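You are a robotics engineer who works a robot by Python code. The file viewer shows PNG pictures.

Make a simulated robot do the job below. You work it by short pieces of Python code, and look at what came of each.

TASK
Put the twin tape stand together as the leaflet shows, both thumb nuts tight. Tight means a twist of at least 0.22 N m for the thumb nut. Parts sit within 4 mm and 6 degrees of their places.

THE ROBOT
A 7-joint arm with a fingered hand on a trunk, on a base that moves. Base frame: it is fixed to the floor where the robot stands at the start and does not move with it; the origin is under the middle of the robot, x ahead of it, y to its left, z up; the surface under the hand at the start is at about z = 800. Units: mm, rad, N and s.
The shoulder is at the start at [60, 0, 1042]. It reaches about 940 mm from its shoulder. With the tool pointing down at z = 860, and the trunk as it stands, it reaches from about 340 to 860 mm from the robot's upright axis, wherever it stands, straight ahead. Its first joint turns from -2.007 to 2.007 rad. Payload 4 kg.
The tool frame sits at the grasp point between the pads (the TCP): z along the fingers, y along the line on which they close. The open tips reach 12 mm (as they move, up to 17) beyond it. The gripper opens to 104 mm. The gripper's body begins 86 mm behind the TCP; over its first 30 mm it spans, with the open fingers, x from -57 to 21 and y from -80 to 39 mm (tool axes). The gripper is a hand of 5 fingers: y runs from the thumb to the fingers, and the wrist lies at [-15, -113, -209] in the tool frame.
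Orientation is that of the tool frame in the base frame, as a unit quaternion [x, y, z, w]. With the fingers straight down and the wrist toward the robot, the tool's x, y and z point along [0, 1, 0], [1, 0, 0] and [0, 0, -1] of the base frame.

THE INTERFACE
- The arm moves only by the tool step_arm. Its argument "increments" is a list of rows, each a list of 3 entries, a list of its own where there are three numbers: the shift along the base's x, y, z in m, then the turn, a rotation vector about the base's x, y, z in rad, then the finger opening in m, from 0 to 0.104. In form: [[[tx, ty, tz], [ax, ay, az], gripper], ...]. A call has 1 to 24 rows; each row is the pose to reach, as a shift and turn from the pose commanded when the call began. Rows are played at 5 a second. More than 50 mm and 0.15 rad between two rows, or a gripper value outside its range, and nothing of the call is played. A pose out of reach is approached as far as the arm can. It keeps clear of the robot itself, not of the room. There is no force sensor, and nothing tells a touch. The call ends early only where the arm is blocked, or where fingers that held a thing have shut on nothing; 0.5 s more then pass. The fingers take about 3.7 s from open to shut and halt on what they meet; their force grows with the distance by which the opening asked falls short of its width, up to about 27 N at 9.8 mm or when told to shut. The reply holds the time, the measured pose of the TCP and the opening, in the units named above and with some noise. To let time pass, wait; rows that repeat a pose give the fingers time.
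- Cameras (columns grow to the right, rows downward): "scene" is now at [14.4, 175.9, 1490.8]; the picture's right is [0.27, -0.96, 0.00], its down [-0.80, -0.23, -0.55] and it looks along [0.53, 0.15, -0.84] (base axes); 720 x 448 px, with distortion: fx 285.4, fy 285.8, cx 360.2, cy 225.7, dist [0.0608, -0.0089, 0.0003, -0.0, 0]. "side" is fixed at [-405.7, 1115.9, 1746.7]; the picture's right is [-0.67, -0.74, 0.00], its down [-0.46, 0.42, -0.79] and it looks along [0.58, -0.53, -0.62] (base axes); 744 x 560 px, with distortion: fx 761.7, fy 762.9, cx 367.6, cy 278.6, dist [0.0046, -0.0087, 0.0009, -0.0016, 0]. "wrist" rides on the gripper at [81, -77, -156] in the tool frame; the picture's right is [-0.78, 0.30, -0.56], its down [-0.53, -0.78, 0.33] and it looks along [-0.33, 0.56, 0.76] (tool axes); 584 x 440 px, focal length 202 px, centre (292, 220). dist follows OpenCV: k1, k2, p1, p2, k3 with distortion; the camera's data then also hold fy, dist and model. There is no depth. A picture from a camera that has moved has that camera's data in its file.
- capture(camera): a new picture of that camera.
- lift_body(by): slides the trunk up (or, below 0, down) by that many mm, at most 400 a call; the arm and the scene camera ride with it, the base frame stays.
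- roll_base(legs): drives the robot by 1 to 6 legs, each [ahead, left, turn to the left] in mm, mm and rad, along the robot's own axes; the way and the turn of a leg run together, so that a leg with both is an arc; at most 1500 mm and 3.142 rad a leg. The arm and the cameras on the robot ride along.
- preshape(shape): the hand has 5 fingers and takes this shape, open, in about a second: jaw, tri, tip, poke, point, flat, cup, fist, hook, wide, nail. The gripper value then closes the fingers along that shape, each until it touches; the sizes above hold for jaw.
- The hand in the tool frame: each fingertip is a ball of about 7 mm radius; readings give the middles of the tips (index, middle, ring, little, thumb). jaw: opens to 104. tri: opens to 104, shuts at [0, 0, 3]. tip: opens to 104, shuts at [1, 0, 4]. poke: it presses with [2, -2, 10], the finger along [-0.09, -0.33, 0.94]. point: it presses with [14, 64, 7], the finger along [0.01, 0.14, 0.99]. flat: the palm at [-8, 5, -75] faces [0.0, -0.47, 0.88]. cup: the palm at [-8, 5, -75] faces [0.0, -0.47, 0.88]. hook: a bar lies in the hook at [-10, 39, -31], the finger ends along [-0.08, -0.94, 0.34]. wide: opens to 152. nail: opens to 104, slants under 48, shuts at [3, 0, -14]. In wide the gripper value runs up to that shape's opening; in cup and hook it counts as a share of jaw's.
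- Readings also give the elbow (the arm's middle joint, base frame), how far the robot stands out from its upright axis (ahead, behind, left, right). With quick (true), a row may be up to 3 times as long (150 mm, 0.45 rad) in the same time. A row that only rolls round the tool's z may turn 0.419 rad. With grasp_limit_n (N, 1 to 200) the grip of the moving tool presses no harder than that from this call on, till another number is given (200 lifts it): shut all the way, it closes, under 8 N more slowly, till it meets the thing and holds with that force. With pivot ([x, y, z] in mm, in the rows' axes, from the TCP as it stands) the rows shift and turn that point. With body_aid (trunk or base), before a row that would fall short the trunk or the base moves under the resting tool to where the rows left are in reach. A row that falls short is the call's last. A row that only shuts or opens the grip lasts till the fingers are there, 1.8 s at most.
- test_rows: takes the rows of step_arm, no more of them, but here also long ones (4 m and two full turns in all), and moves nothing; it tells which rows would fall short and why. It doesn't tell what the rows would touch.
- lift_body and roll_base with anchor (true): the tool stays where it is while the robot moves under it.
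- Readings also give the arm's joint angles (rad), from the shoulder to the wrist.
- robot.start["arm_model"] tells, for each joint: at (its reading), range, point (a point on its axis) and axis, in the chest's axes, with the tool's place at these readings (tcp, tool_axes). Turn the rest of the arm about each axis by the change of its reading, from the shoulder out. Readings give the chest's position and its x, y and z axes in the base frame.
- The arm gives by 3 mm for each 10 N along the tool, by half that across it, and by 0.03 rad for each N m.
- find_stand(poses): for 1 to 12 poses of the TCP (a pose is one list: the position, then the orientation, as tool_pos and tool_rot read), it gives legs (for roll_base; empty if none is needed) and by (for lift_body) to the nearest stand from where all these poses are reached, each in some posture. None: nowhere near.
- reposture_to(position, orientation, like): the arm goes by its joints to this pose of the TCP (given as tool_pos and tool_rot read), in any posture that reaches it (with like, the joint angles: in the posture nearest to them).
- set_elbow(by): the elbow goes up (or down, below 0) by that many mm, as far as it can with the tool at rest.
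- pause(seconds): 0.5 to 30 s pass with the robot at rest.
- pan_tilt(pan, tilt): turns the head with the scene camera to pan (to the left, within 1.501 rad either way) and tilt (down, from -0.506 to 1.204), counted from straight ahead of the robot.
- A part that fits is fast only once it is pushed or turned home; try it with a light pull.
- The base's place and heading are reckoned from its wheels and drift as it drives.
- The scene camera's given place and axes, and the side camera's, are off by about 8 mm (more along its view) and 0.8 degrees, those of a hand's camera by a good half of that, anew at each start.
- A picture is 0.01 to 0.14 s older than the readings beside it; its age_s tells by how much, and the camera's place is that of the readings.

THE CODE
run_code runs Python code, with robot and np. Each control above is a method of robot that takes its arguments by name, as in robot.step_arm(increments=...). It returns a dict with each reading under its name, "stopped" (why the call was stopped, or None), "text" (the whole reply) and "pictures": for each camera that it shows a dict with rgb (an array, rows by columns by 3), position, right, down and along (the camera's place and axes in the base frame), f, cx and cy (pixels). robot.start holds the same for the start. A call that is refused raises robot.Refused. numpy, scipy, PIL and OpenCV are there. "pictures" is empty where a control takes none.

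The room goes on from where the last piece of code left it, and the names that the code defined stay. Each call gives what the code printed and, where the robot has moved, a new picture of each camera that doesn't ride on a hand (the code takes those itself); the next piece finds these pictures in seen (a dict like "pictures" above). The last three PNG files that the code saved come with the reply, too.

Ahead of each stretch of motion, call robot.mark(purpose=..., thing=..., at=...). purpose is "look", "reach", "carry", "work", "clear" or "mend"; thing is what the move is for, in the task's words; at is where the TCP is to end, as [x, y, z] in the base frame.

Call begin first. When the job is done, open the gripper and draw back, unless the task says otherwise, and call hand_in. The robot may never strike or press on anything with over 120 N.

Request:
begin()

```text
The code runs in /workdir/runs/start0.
t: 0.0
tool_pos: [383.1, 399.9, 1109.8]
tool_rot: [0.707, 0.707, 0.0, 0.0]
width: 103.6
shape: jaw
fingertips: [[6.0, 58.1, 3.4], [-11.1, 58.2, 4.2], [-27.6, 59.0, 0.3], [-43.8, 56.2, -18.3], [-0.3, -59.2, 1.1]]
joint angles: [-0.524, 0.326, 0.712, 1.475, -0.857, 1.251, 1.398]
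elbow: [156.4, 56.5, 1374.4]
trunk travel left (down, up): [-622.0, 368.0]
robot x, y, heading: [-4.4, -0.7, 0.001]
stands out: [460.0, 276.0, 430.0, 276.0]
chest position: [-0.7, 2.0, 1040.8]
chest axes: [[1.0, 0.0, -0.0008], [0.0, 1.0, -0.0017], [0.0008, 0.0017, 1.0]]
head pan, tilt: [0.274, 0.99]
at 0 s; pictures: scene, side
```

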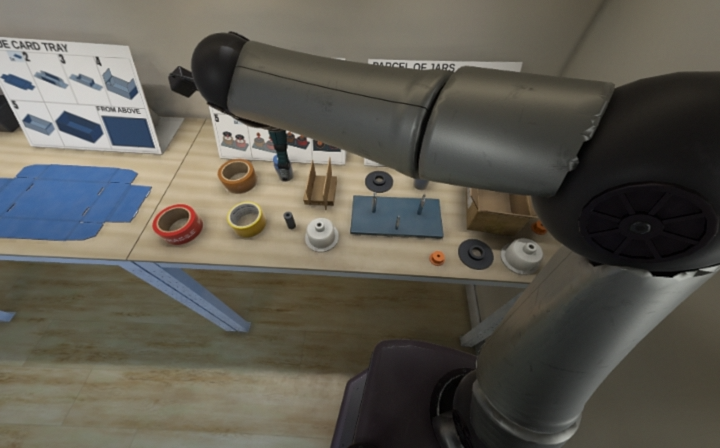

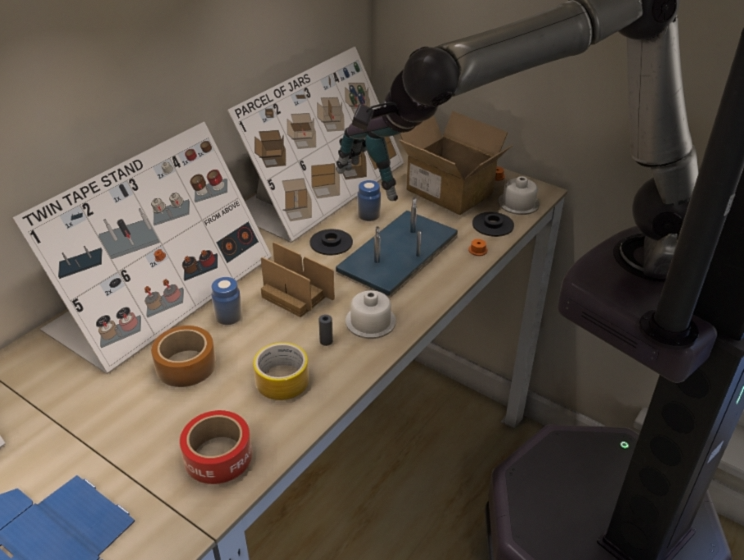

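```python
from PIL import Image
import cv2
print(robot.start.keys())
print(robot.start['arm_model'])
P={}
for c in ['scene','side','wrist']:
    r=robot.capture(camera=c)
    P[c]=r['pictures'][c]
    print({k:v for k,v in P[c].items() if k!='rgb'})
def crop(p,x0,y0,x1,y1,s,name):
    im=Image.fromarray(p['rgb'][y0:y1,x0:x1]).resize((int((x1-x0)*s),int((y1-y0)*s)),Image.LANCZOS); im.save(name)
crop(P['side'],0,110,290,380,4,'a.png')
crop(P['wrist'],0,0,584,440,2,'b.png')
crop(P['scene'],130,100,580,300,3,'c.png')
```

```text
dict_keys(['stopped', 'text', 't', 'tool_pos', 'tool_rot', 'width', 'shape', 'fingertips', 'joint angles', 'elbow', 'trunk travel left (down, up)', 'robot x, y, heading', 'stands out', 'chest position', 'chest axes', 'head pan, tilt', 'pictures', 'arm_model'])
{'at': [-0.5236, 0.3269, 0.71192, 1.47568, -0.85713, 1.2507, 1.39888], 'range': [[-1.95477, 1.95477], [-0.31416, 2.70526], [-2.56563, 2.56563], [0.03491, 2.6529], [-2.86234, 2.86234], [-2.00713, 2.00713], [-3.00197, 3.00197]], 'point': [[59.2, -1.6, -99.8], [59.1, -1.7, 0.2], [88.3, 15.0, 99.6], [156.2, 53.9, 331.8], [192.0, 158.7, 315.0], [268.0, 381.4, 279.2], [310.2, 381.6, 223.3]], 'axis': [[0.0008, 0.0017, -1.0], [-0.5, 0.866, 0.001], [0.2773, 0.159, 0.9475], [-0.9145, 0.3459, 0.2096], [0.3195, 0.9356, -0.1503], [-0.7862, 0.1732, -0.5932], [0.6026, 0.0024, -0.798]], 'slides': [False, False, False, False, False, False, False], 'tcp': [381.7, 397.0, 70.1], 'tool_axes': [[0.0003, 1.0, 0.0032], [1.0, -0.0003, 0.001], [0.001, 0.0032, -1.0]]}
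{'position': array([  14.4,  175.9, 1490.8]), 'right': array([ 0.2713, -0.9625,  0.0014]), 'down': array([-0.8049, -0.2277, -0.548 ]), 'along': array([ 0.5277,  0.1476, -0.8365]), 'f': 285.4, 'cx': 360.2, 'cy': 225.7, 'fy': 285.8, 'dist': array([ 0.0608, -0.0089,  0.0003, -0.    ,  0.    ]), 'model': 'radial', 'age_s': 0.034}
{'position': array([-405.7, 1115.9, 1746.7]), 'right': array([-0.6745, -0.7383,  0.    ]), 'down': array([-0.456 ,  0.4167, -0.7864]), 'along': array([ 0.5806, -0.5304, -0.6177]), 'f': 761.7, 'cx': 367.6, 'cy': 278.6, 'fy': 762.9, 'dist': array([ 0.0046, -0.0087,  0.0009, -0.0016,  0.    ]), 'model': 'radial', 'age_s': 0.044}
{'position': array([ 305.4,  482.5, 1265.4]), 'right': array([ 0.2965, -0.7767,  0.5557]), 'down': array([-0.7777, -0.5342, -0.3316]), 'along': array([ 0.5544, -0.3339, -0.7624]), 'f': 201.5, 'cx': 292.0, 'cy': 220.0, 'age_s': 0.05}
at 0 s; pictures: a.png, b.png, c.png
```

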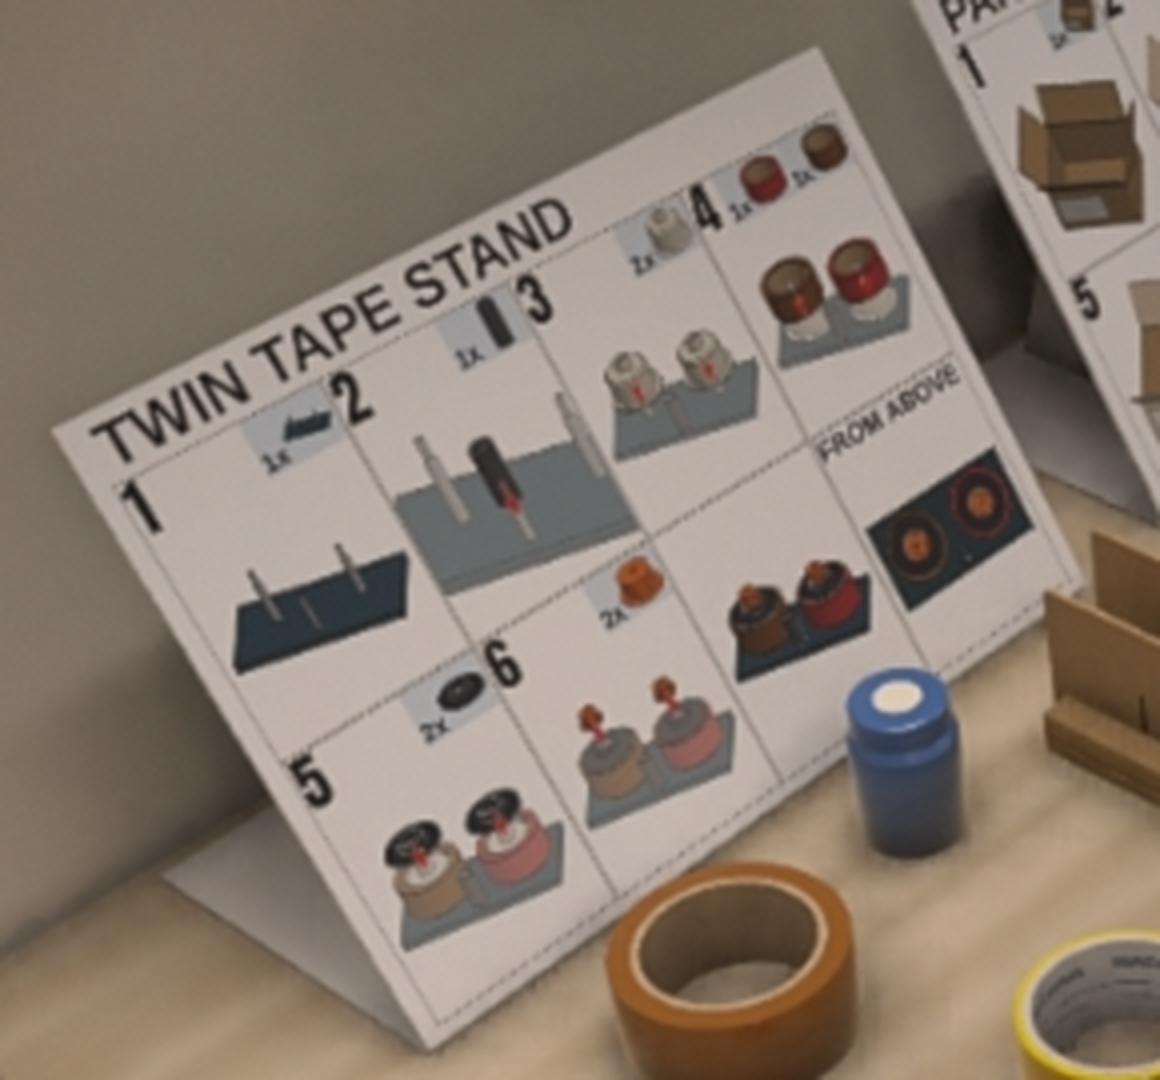

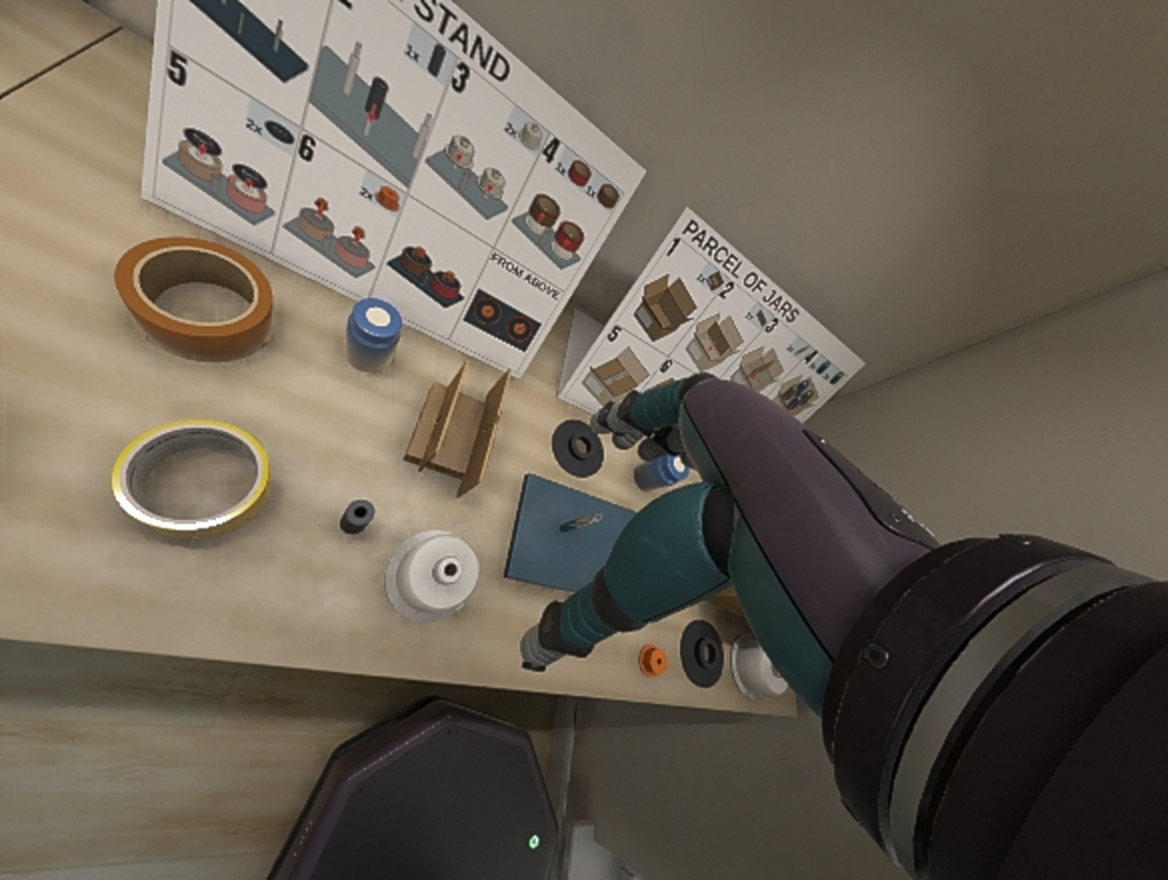

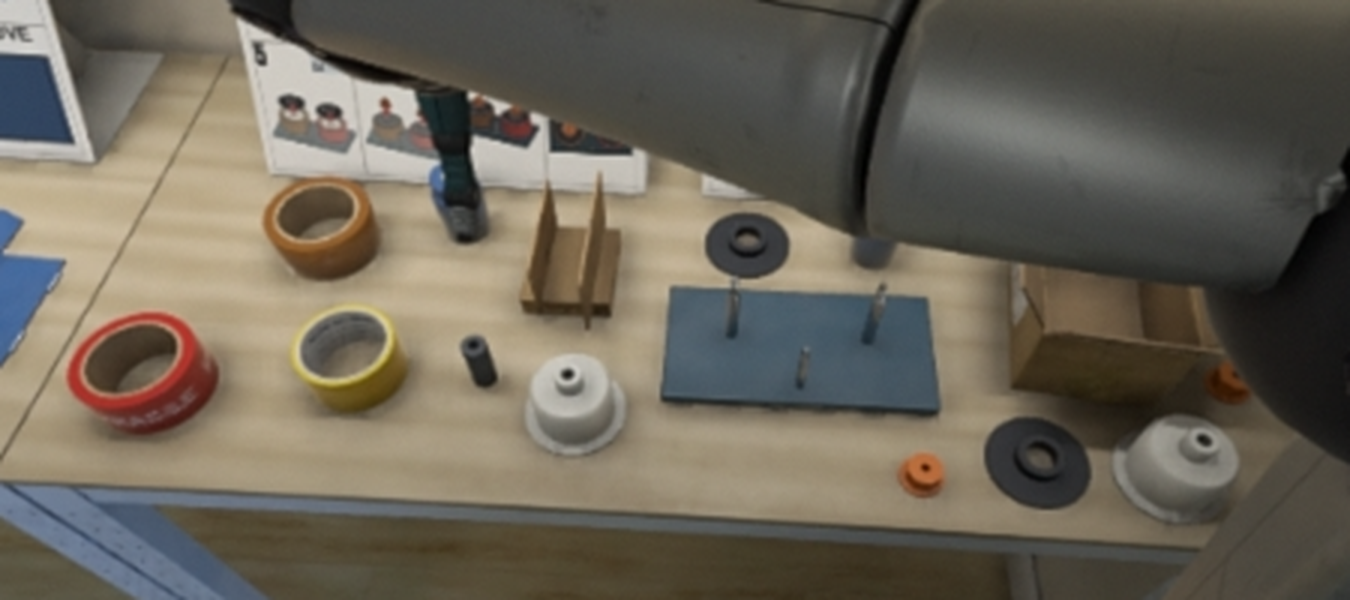

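```python
from scipy.spatial.transform import Rotation as Rot
def cap(c,n=1):
    ims=[]
    for i in range(n):
        r=robot.capture(camera=c); p=dict(r['pictures'][c]); ims.append(p['rgb'].astype(float))
    p['rgb']=np.clip(np.mean(ims,0)+.5,0,255).astype(np.uint8)
    p['tool_pos']=r.get('tool_pos'); p['tool_rot']=r.get('tool_rot')
    return p
for c in P: P[c]=cap(c,6)
def Kd(p):
    K=np.array([[p['f'],0,p['cx']],[0,p.get('fy',p['f']),p['cy']],[0,0,1.]]); d=np.array(p.get('dist',np.zeros(5)),float)
    return K,d
def Rc(p): return np.array([p['right'],p['down'],p['along']],float)
def ray(p,u,v):
    K,d=Kd(p); x=cv2.undistortPoints(np.array([[[u,v]]],float),K,d)[0,0]
    r=Rc(p).T@np.array([x[0],x[1],1]); return r/np.linalg.norm(r)
def onz(p,u,v,z):
    r=ray(p,u,v); o=np.array(p['position'],float); return o+r*(z-o[2])/r[2]
def proj(p,X):
    X=np.atleast_2d(np.array(X,float)); K,d=Kd(p)
    Xc=(X-np.array(p['position']))@Rc(p).T
    return cv2.projectPoints(Xc,np.zeros(3),np.zeros(3),K,d)[0][:,0]
def tri(obs):
    A=np.zeros((3,3));b=np.zeros(3)
    for p,u,v in obs:
        r=ray(p,u,v);M=np.eye(3)-np.outer(r,r);A+=M;b+=M@np.array(p['position'])
    X=np.linalg.solve(A,b)
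    return X,[np.round(proj(p,X)[0]-[u,v],1) for p,u,v in obs]
def rect(p,quad,W,H,name):
    M=cv2.getPerspectiveTransform(np.float32(quad),np.float32([[0,0],[W,0],[W,H],[0,H]]))
    Image.fromarray(cv2.warpPerspective(p['rgb'],M,(W,H),flags=cv2.INTER_LANCZOS4)).save(name)
rect(P['side'],[[13,217],[205,121],[271,256],[107,372]],1400,1000,'a.png')
crop(P['wrist'],60,0,330,200,5,'b.png')
crop(P['side'],290,150,560,360,5,'c.png')
```

```text
at 0 s; pictures: a.png, b.png, c.png
```

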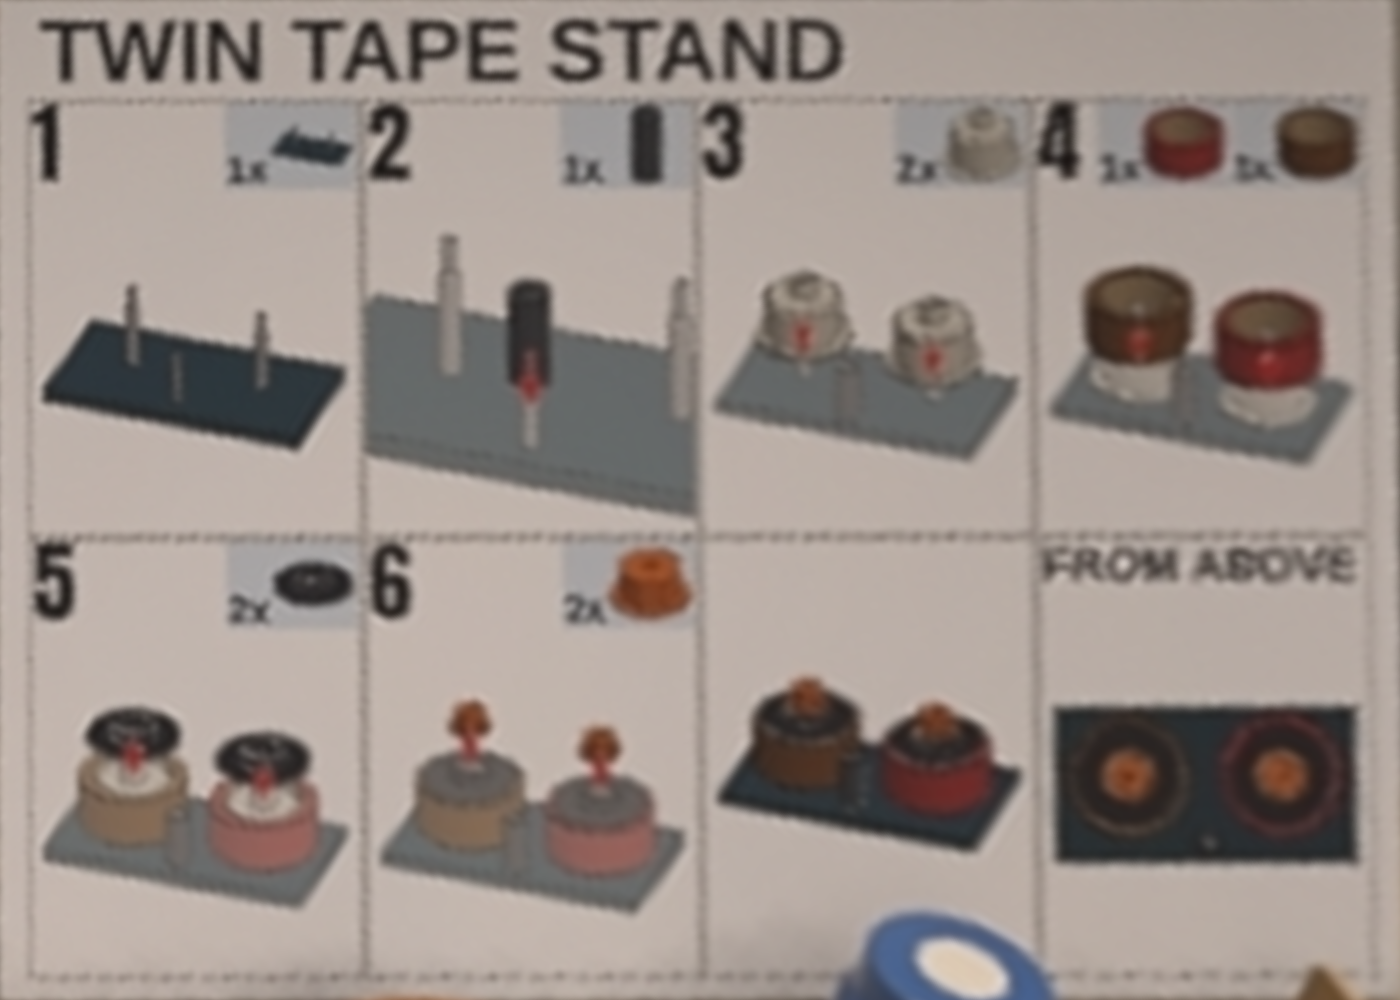

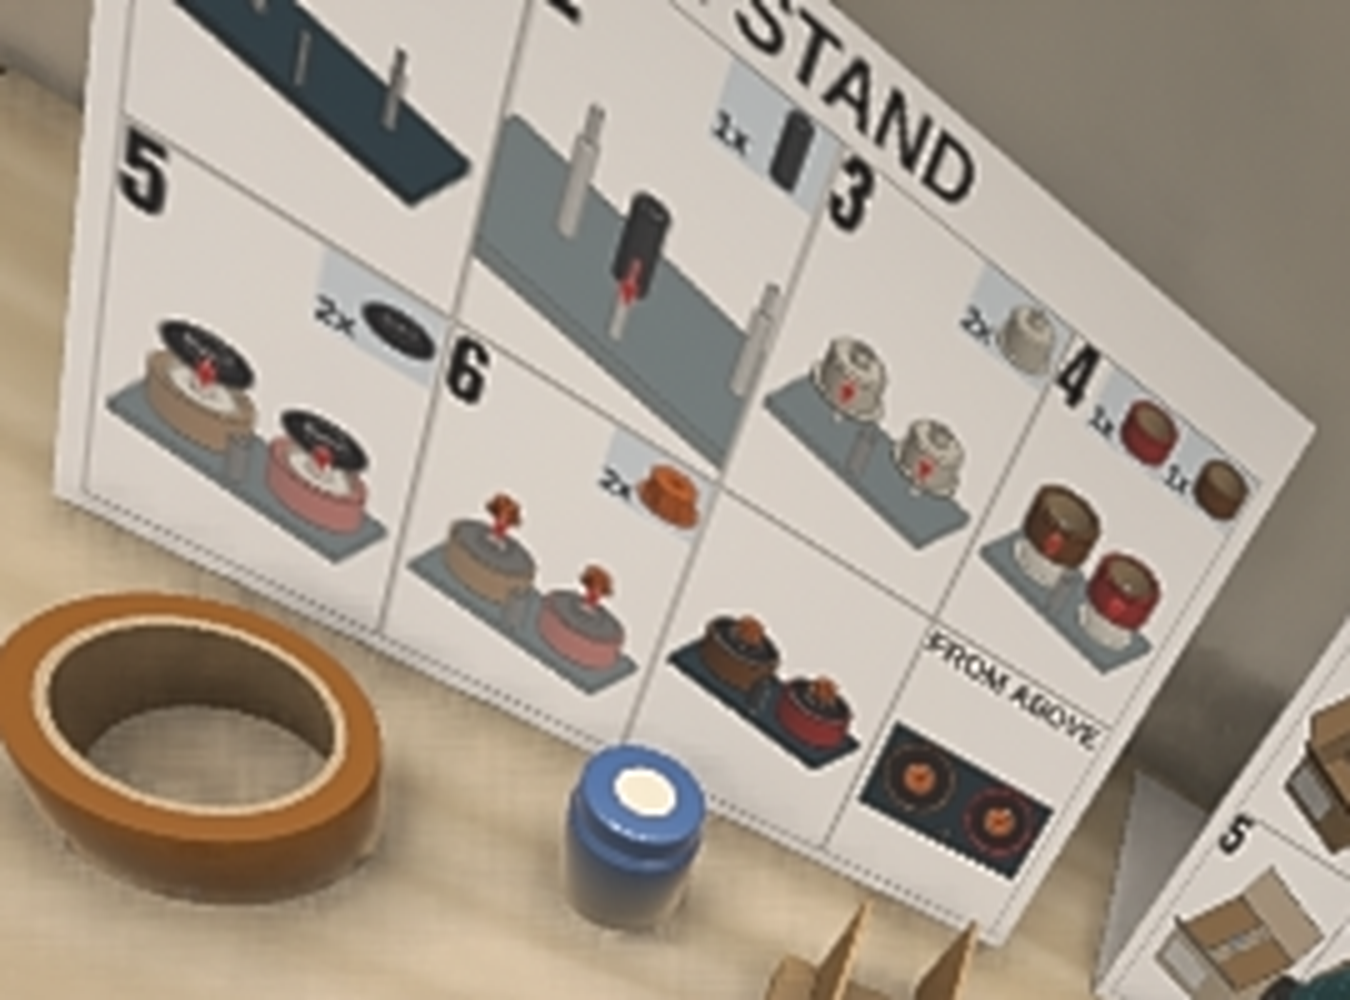

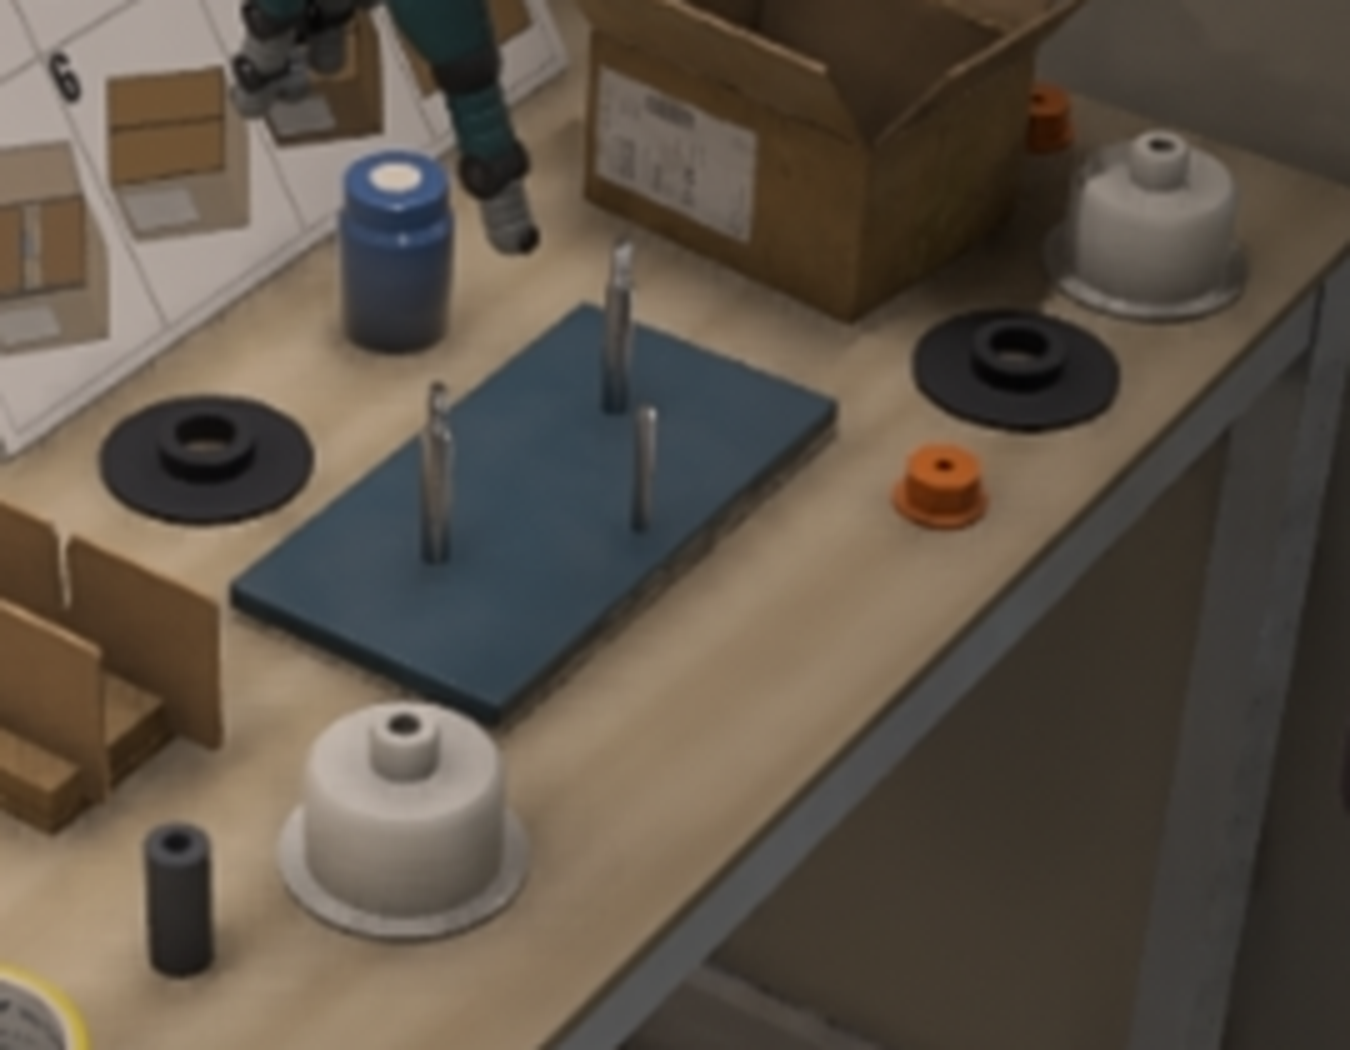

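```python
from PIL import ImageDraw
def gcrop(p,x0,y0,x1,y1,s,name,step=10,over=None,gamma=1.0,pts=None):
    a=p['rgb'][y0:y1,x0:x1]
    if gamma!=1: a=(255*(a/255.)**gamma).astype(np.uint8)
    im=Image.fromarray(a).resize((int((x1-x0)*s),int((y1-y0)*s)),Image.BICUBIC)
    d=ImageDraw.Draw(im)
    for u in range((x0//step+1)*step,x1,step):
        X=(u-x0+.5)*s; d.line([X,0,X,8],fill='yellow'); d.text((X+2,8),str(u),fill='yellow')
    for v in range((y0//step+1)*step,y1,step):
        Y=(v-y0+.5)*s; d.line([0,Y,8,Y],fill='yellow'); d.text((10,Y-5),str(v),fill='yellow')
    if over:
        for L in over:
            q=(proj(p,L)-[x0,y0]+.5)*s
            for a in q: d.ellipse([a[0]-.8,a[1]-.8,a[0]+.8,a[1]+.8],fill=(0,255,0))
    if pts is not None:
        for a in (np.array(pts)-[x0,y0]+.5)*s: d.ellipse([a[0]-1,a[1]-1,a[0]+1,a[1]+1],fill=(255,0,0))
    if name: im.save(name)
    return im
gcrop(P['scene'],275,160,455,275,8,'a.png')
gcrop(P['wrist'],160,200,400,360,6,'b.png')
gcrop(P['scene'],420,170,570,290,8,'c.png')
```

```text
at 0 s; pictures: a.png, b.png, c.png
```

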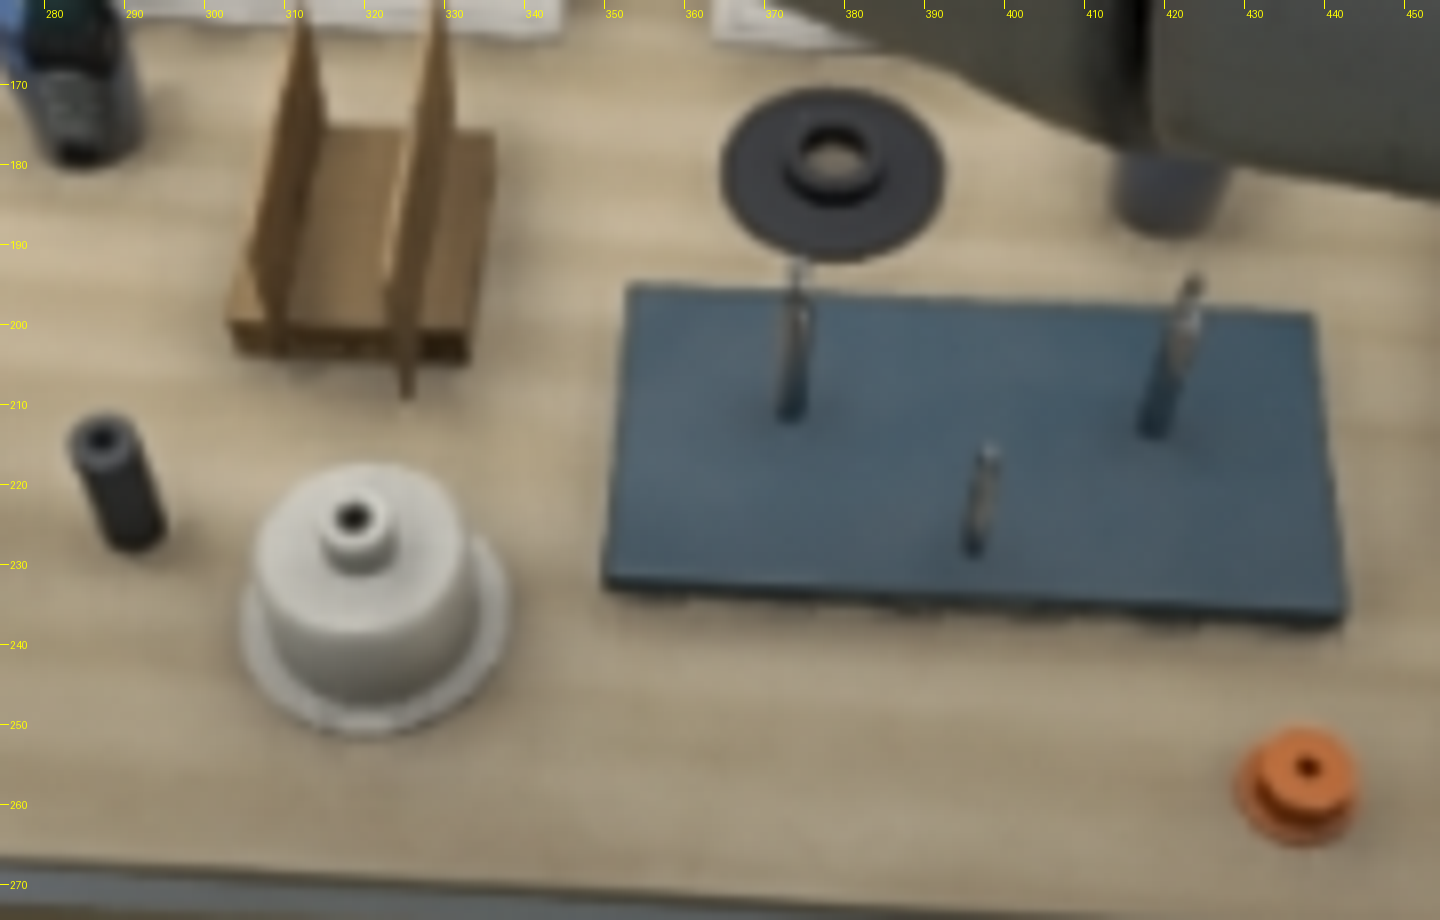

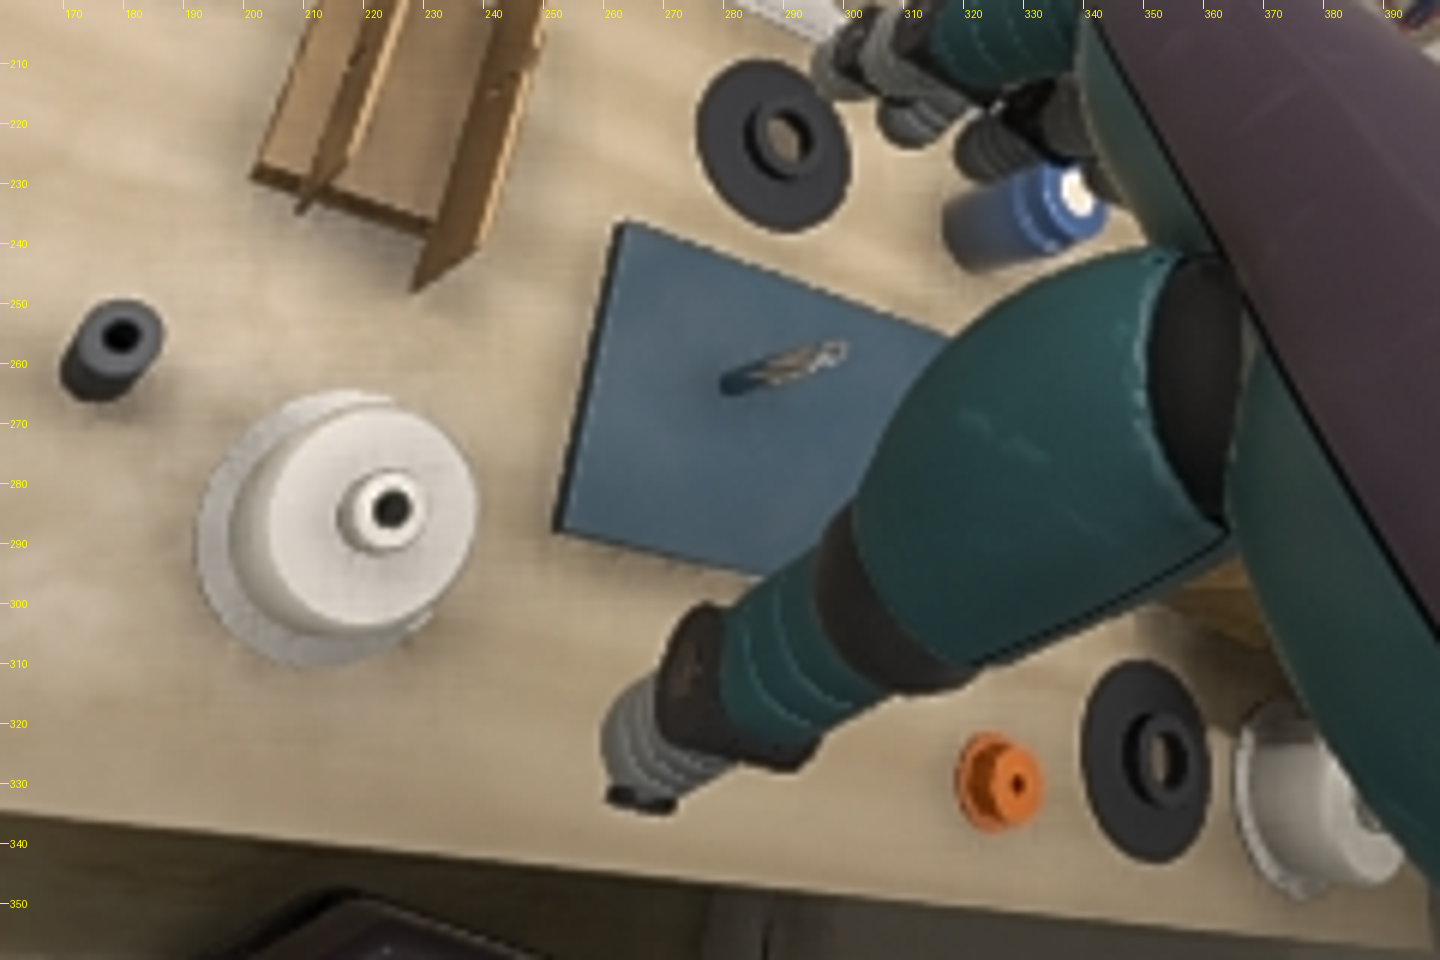

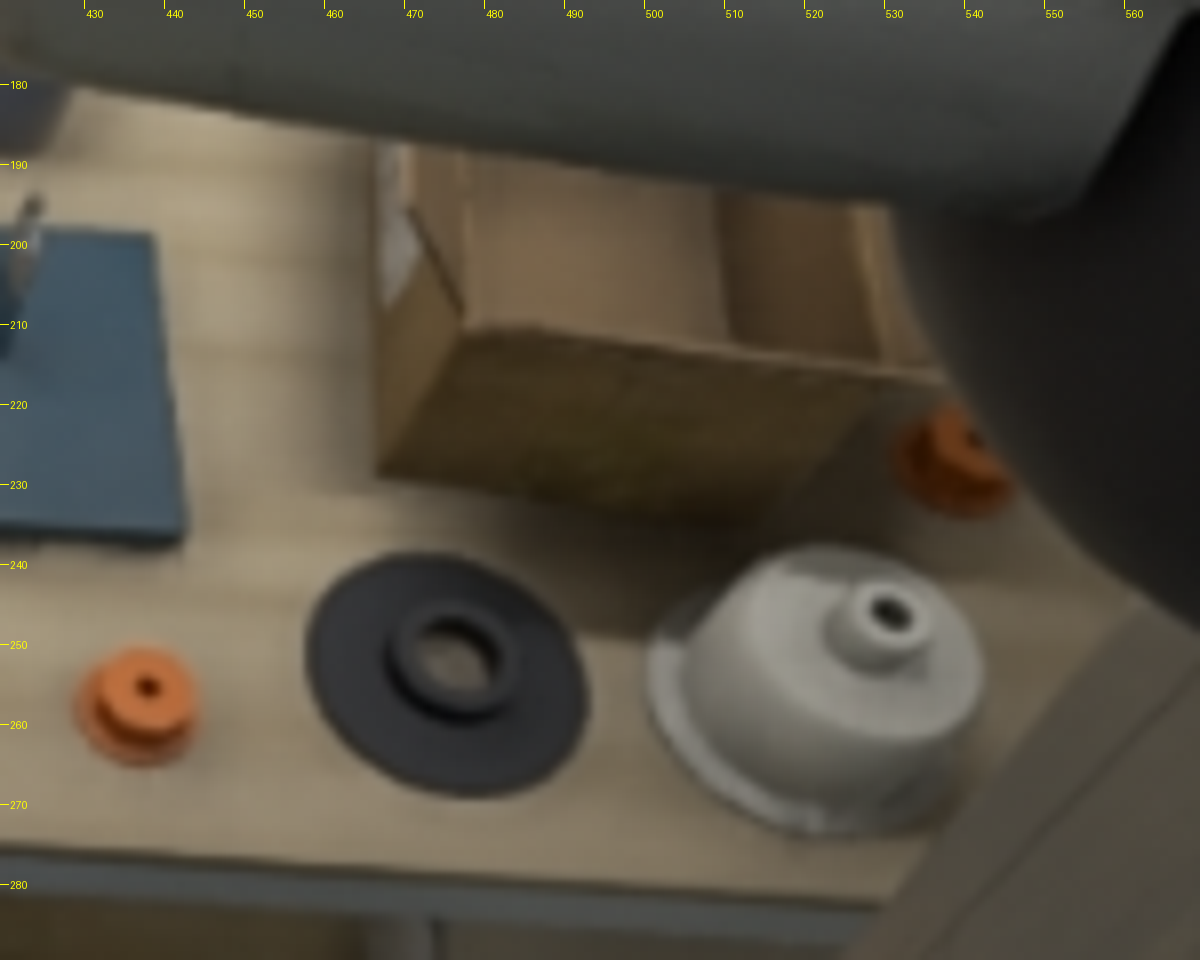

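```python
from scipy.optimize import least_squares
S0,D0,W0=P['scene'],P['side'],P['wrist']
S0['cam']='scene';D0['cam']='side';W0['cam']='wrist'
def px(x0,y0,s): return lambda X,Y:(X/s+x0-.5,Y/s+y0-.5)
sa=px(275,160,8); sc=px(420,170,8); wb=px(160,200,6); dc=px(290,150,5)
OBS={
'roller':[(S0,*sa(101,439)),(W0,*wb(121,336)),(D0,*dc(177,843))],
'hubA':[(S0,*sa(353,517)),(W0,*wb(391,509)),(D0,*dc(404,724))],
'hubB':[(S0,*sc(891,613)),(D0,*dc(1161,145))],
'nutA':[(S0,*sa(1308,767)),(W0,*wb(1018,783)),(D0,*dc(944,465))],
'nutB':[(S0,*sc(975,438)),(D0,*dc(1039,99))],
'discA':[(S0,*sa(833,152)),(W0,*wb(786,137)),(D0,*dc(206,433))],
'discB':[(S0,*sc(457,654)),(W0,*wb(1163,760)),(D0,*dc(1019,344))],
'cFL':[(S0,*sa(628,284)),(W0,*wb(627,221)),(D0,*dc(232,585))],
'cNL':[(S0,*sa(603,575)),(W0,*wb(563,530)),(D0,*dc(496,707))],
'cNR':[(S0,*sa(1347,612)),(D0,*dc(836,402))],
'cFR':[(S0,*sa(1313,314)),(D0,*dc(586,302))],
'pinL':[(S0,*sa(799,262)),(W0,*wb(840,349)),(D0,*dc(439,386))],
'pinR':[(S0,*sa(1194,279)),(D0,*dc(624,243))],
'pinC':[(S0,*sa(990,450)),(D0,*dc(648,410))],
'pinLb':[(S0,*sa(791,411)),(W0,*wb(732,384)),(D0,*dc(436,556))],
'pinRb':[(S0,*sa(1153,428)),(D0,*dc(615,406))],
'pinCb':[(S0,*sa(973,549)),(D0,*dc(640,528))],
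}
for k,o in OBS.items():
    X,e=tri(o); print(k,X.round(1),e)
CAL={c:np.zeros(6) for c in ['scene','side','wrist']}
def corr(p,cal=None):
    c=(cal or CAL)[p['cam']]; q=dict(p); R=Rc(p)
    q['position']=np.array(p['position'])+R.T@c[:3]
    R2=Rot.from_rotvec(c[3:]).as_matrix()@R
    q['right'],q['down'],q['along']=R2
    return q
gcrop(P['scene'],140,145,300,260,8,'a.png')
gcrop(P['wrist'],40,100,220,280,6,'b.png')
gcrop(P['side'],140,265,350,500,5,'c.png')
```

```text
roller [394.9 485.9 860.1] [array([ 0.5, -0.3]), array([-1.1, -0. ]), array([ 0.3, -0.1])]
hubA [382.  390.6 869.6] [array([ 0.2, -0.1]), array([-0.3,  0.5]), array([-0.4, -0.1])]
hubB [ 451.6 -127.6  877.4] [array([0.1, 1.9]), array([-1.5, -1.3])]
nutA [401.3  71.9 820.7] [array([0.3, 0.8]), array([1. , 1.2]), array([-2.6,  0.3])]
nutB [ 556.6 -175.3  838.3] [array([-0.1,  1.9]), array([-1.4, -1.6])]
discA [618.2 287.3 825. ] [array([-0.6,  0.2]), array([1.4, 0.1]), array([-0.6,  0.9])]
discB [442.7 -24.1 816. ] [array([0.2, 1.3]), array([1.9, 1.1]), array([-3.1,  1. ])]
cFL [534.5 344.4 823.8] [array([-0.1,  0.2]), array([0.3, 0.3]), array([-0.5, -0.1])]
cNL [411.5 316.3 819.6] [array([0.1, 0.2]), array([-0. ,  0.5]), array([-0.8, -0.3])]
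cNR [461.4  67.9 823.3] [array([-0.,  1.]), array([-0.9, -0.9])]
cFR [584.4  96.  827.2] [array([-0.1,  0.8]), array([-0.6, -0.8])]
pinL [493.6 272.1 906.1] [array([-0.4,  0.5]), array([1.3, 0.6]), array([-1.3,  0.3])]
pinR [516.8 144.9 910.1] [array([-0.1,  0.9]), array([-0.7, -0.9])]
pinC [451.4 195.7 883.5] [array([-0.1,  0.9]), array([-0.8, -0.8])]
pinLb [494.9 271.  822.7] [array([-0.1,  0.2]), array([0.5, 0.6]), array([-1.,  0.])]
pinRb [518.3 143.9 826.9] [array([-0. ,  0.6]), array([-0.5, -0.6])]
pinCb [452.8 195.1 823.6] [array([-0. ,  0.6]), array([-0.6, -0.6])]
at 0 s; pictures: a.png, b.png, c.png
```

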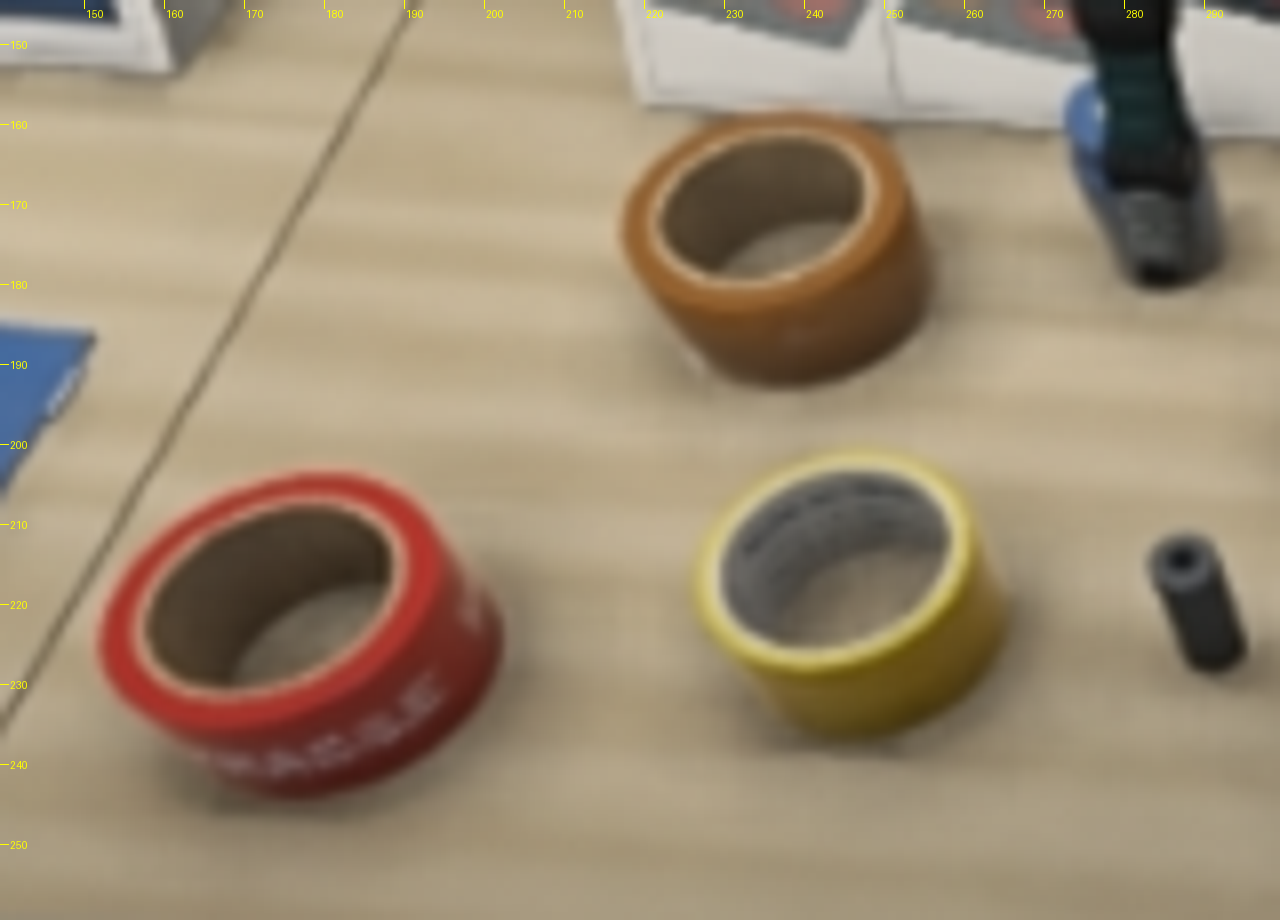

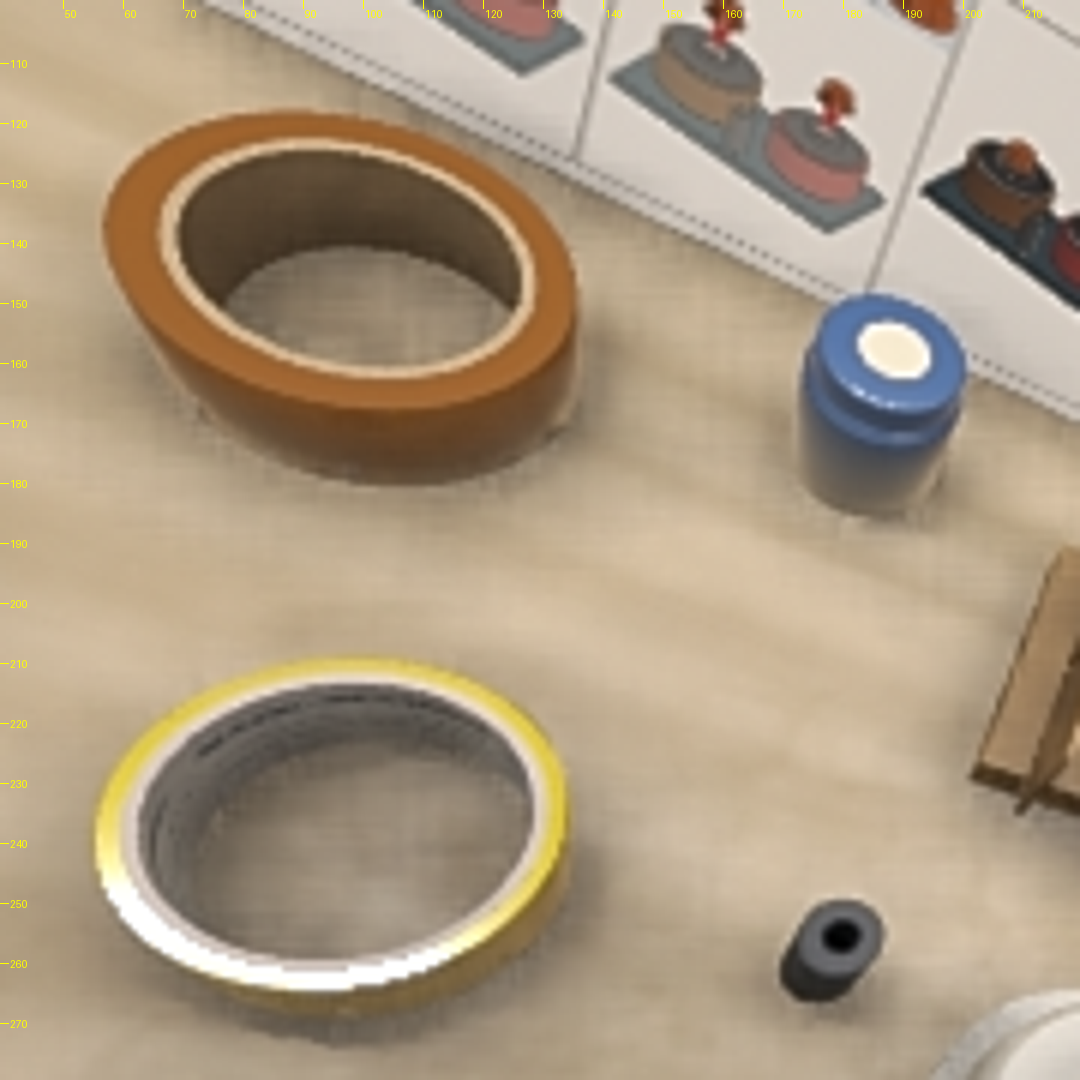

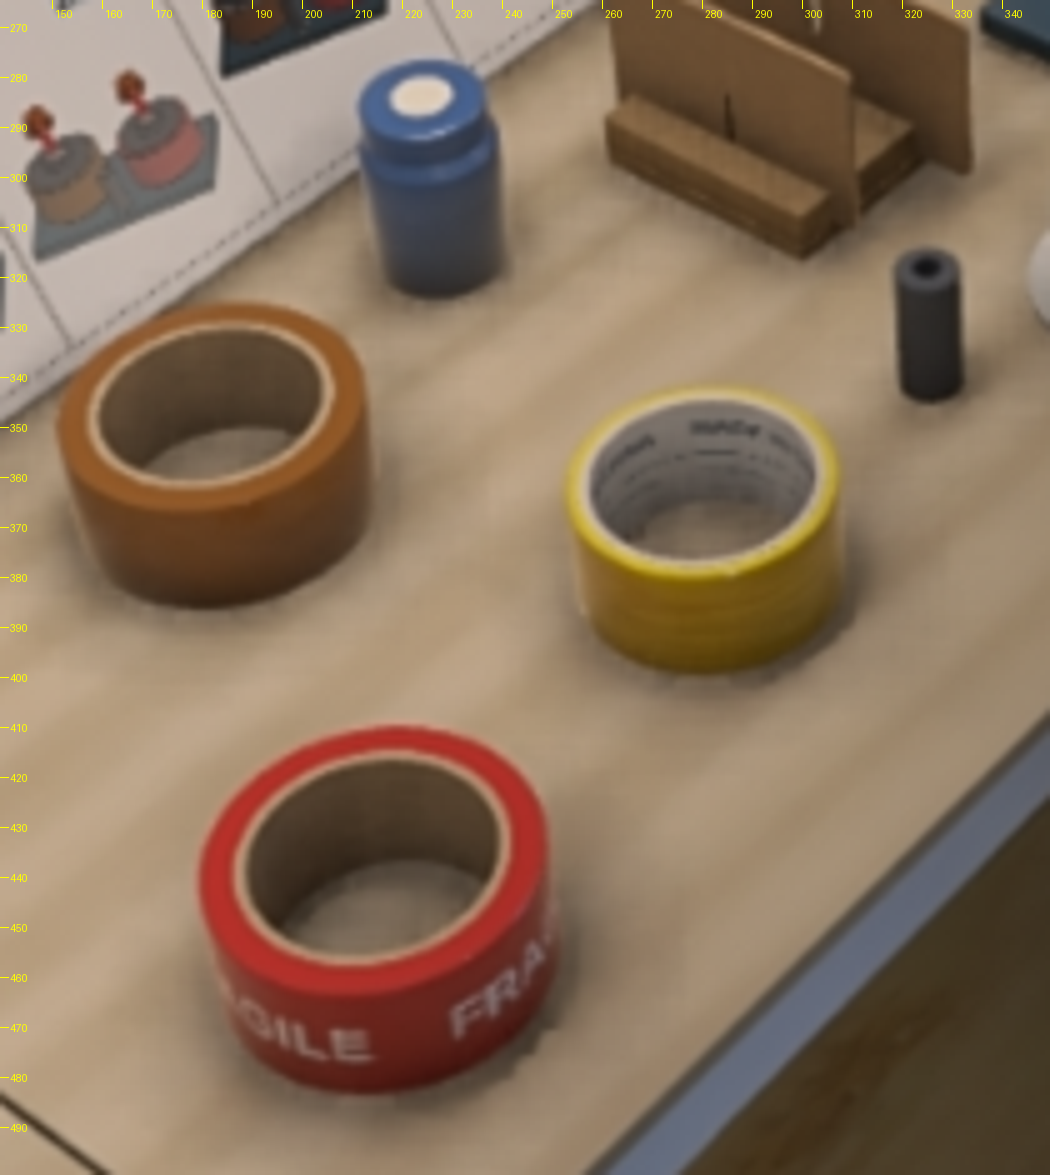

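```python
s2=px(140,145,8); w2=px(40,100,6); d2=px(140,265,5)
OBS['jar1']=[(W0,*w2(894,350)),(D0,*d2(422,96))]
OBS['jar2']=[(W0,*wb(1077,192)),(D0,*dc(395,178))]
OBS['brown']=[(S0,*s2(764,206)),(D0,*d2(211,404))]
OBS['red']=[(S0,*s2(271,596)),(D0,*d2(373,856))]
OBS['yellow']=[(S0,*s2(836,559)),(D0,*d2(703,480))]
OBS['thumb']=[(S0,*s2(1157,258)),(D0,*dc(513,230)),(W0,*wb(648,770))]
SAMEZ=[['cFL','cNL','cNR','cFR','pinLb','pinRb','pinCb'],['hubA','hubB'],['nutA','nutB'],['discA','discB'],['pinL','pinR'],['brown','red']]
VERT=[('pinL','pinLb'),('pinR','pinRb'),('pinC','pinCb')]
KNOWN={'thumb':(np.array([383.1-59.2,399.6,1109.8-1.1]),3.)}
PT={}
def bundle(verbose=True):
    names=list(OBS); cams=list(CAL)
    x0=np.concatenate([CAL[c] for c in cams]+[PT[n] if n in PT else tri(OBS[n])[0] for n in names])
    def un(x):
        return {c:x[6*i:6*i+6] for i,c in enumerate(cams)},{n:x[6*len(cams)+3*i:6*len(cams)+3*i+3] for i,n in enumerate(names)}
    def f(x):
        cal,pt=un(x); r=[]; cache={}
        for n in names:
            for p,u,v in OBS[n]:
                if id(p) not in cache: cache[id(p)]=corr(p,cal)
                r+=list((proj(cache[id(p)],pt[n])[0]-[u,v])/(0.3 if n!='thumb' else 2))
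        for c in cams:
            k=0.6 if c=='wrist' else 1
            r+=list(cal[c][:3]/(np.array([4,4,7])*k))+list(cal[c][3:]/(0.008*k))
        for g in SAMEZ:
            z=np.array([pt[n][2] for n in g]); r+=list((z-z.mean())/0.3)
        for a,b in VERT: r+=list((pt[a]-pt[b])[:2]/0.3)
        for n,(X,s) in KNOWN.items(): r+=list((pt[n]-X)/s)
        return np.array(r)
    s=least_squares(f,x0,loss='soft_l1',x_scale='jac')
    cal,pt=un(s.x); CAL.update(cal); PT.update(pt)
    sd=np.sqrt(np.diag(np.linalg.inv(s.jac.T@s.jac))); _,sdp=un(sd)
    if verbose:
        for c in cams: print(c,CAL[c].round(4))
        for n in names: print(n,PT[n].round(1),sdp[n].round(1),[tuple(np.round(proj(corr(p),PT[n])[0]-[u,v],1).tolist()) for p,u,v in OBS[n]])
np.set_printoptions(suppress=True,linewidth=200)
bundle()
```

```text
scene [ 2.9189  1.3878  1.6536  0.0018 -0.0025 -0.0084]
side [ 2.8477 -1.7754  1.9136  0.0045  0.0042  0.0093]
wrist [-0.2585 -3.3047 -3.2546  0.003  -0.0043 -0.0024]
roller [399.8 485.8 850.2] [3.3 2.8 4.3] [(-0.0, 0.0), (0.0, -0.0), (0.0, 0.0)]
hubA [386.5 388.9 860. ] [3.2 2.8 4.3] [(-0.1, -0.0), (0.0, -0.1), (0.1, 0.0)]
hubB [ 463.5 -139.9  860. ] [4.6 5.6 4.3] [(-0.0, -0.1), (0.1, 0.1)]
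nutA [403.8  67.7 814.3] [3.8 4.3 4.7] [(0.0, -0.2), (-0.2, 0.2), (0.0, -0.1)]
nutB [ 575.  -193.1  814.4] [5.3 6.2 4.7] [(0.1, 0.2), (-0.2, 0.0)]
discA [630.8 281.6 809.8] [4.7 3.7 4.8] [(-0.2, -0.2), (0.5, -0.0), (0.1, 0.3)]
discB [445.5 -29.4 809.8] [4.2 4.9 4.8] [(-0.0, -0.1), (0.5, -0.0), (-0.0, 0.4)]
cFL [543.9 340.6 809.7] [4.  3.3 4.6] [(0.1, 0.1), (-0.2, 0.1), (-0.1, -0.3)]
cNL [416.1 313.4 809.7] [3.5 3.2 4.6] [(-0.1, 0.0), (-0.2, -0.1), (0.2, -0.3)]
cNR [469.7  61.9 809.7] [4.1 4.4 4.6] [(-0.3, -0.1), (0.2, -0.2)]
cFR [597.4  88.5 809.7] [4.6 4.4 4.6] [(-0.2, -0.0), (0.1, -0.1)]
pinL [502.4 266.6 893.7] [3.8 3.4 4.1] [(0.2, 0.2), (0.3, -0.1), (-0.1, 0.1)]
pinR [529.4 137.6 893.6] [4.2 4.  4.2] [(0.2, 0.2), (-0.2, -0.1)]
pinC [460.7 190.6 869.3] [3.8 3.6 4.3] [(0.1, 0.2), (-0.2, -0.1)]
pinLb [502.5 266.5 809.8] [3.8 3.4 4.6] [(0.0, -0.0), (-0.4, 0.0), (0.0, 0.1)]
pinRb [529.5 137.6 809.8] [4.2 4.  4.6] [(-0.0, -0.0), (-0.0, 0.4)]
pinCb [460.8 190.5 809.8] [3.8 3.6 4.6] [(-0.1, 0.0), (0.0, 0.1)]
jar1 [575.4 579.3 872.9] [4.1 3.1 4.4] [(-0.0, 0.1), (-0.1, -0.0)]
jar2 [664.2 144.  865.6] [8.5 7.7 7.5] [(0.0, 0.0), (-0.0, 0.0)]
brown [517.  707.9 841. ] [4.2 3.3 4.7] [(-0.1, 0.0), (0.0, -0.0)]
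red [311.4 775.5 841. ] [3.4 3.3 4.7] [(0.0, -0.0), (-0.0, 0.0)]
yellow [374.8 604.  840.9] [3.4 2.9 4.5] [(0.0, -0.1), (0.0, 0.0)]
thumb [ 322.6  400.2 1106.7] [2.6 2.3 2.9] [(-0.7, -1.2), (1.3, -0.1), (0.4, -0.4)]
at 0 s; pictures: none, as the robot has not moved
```

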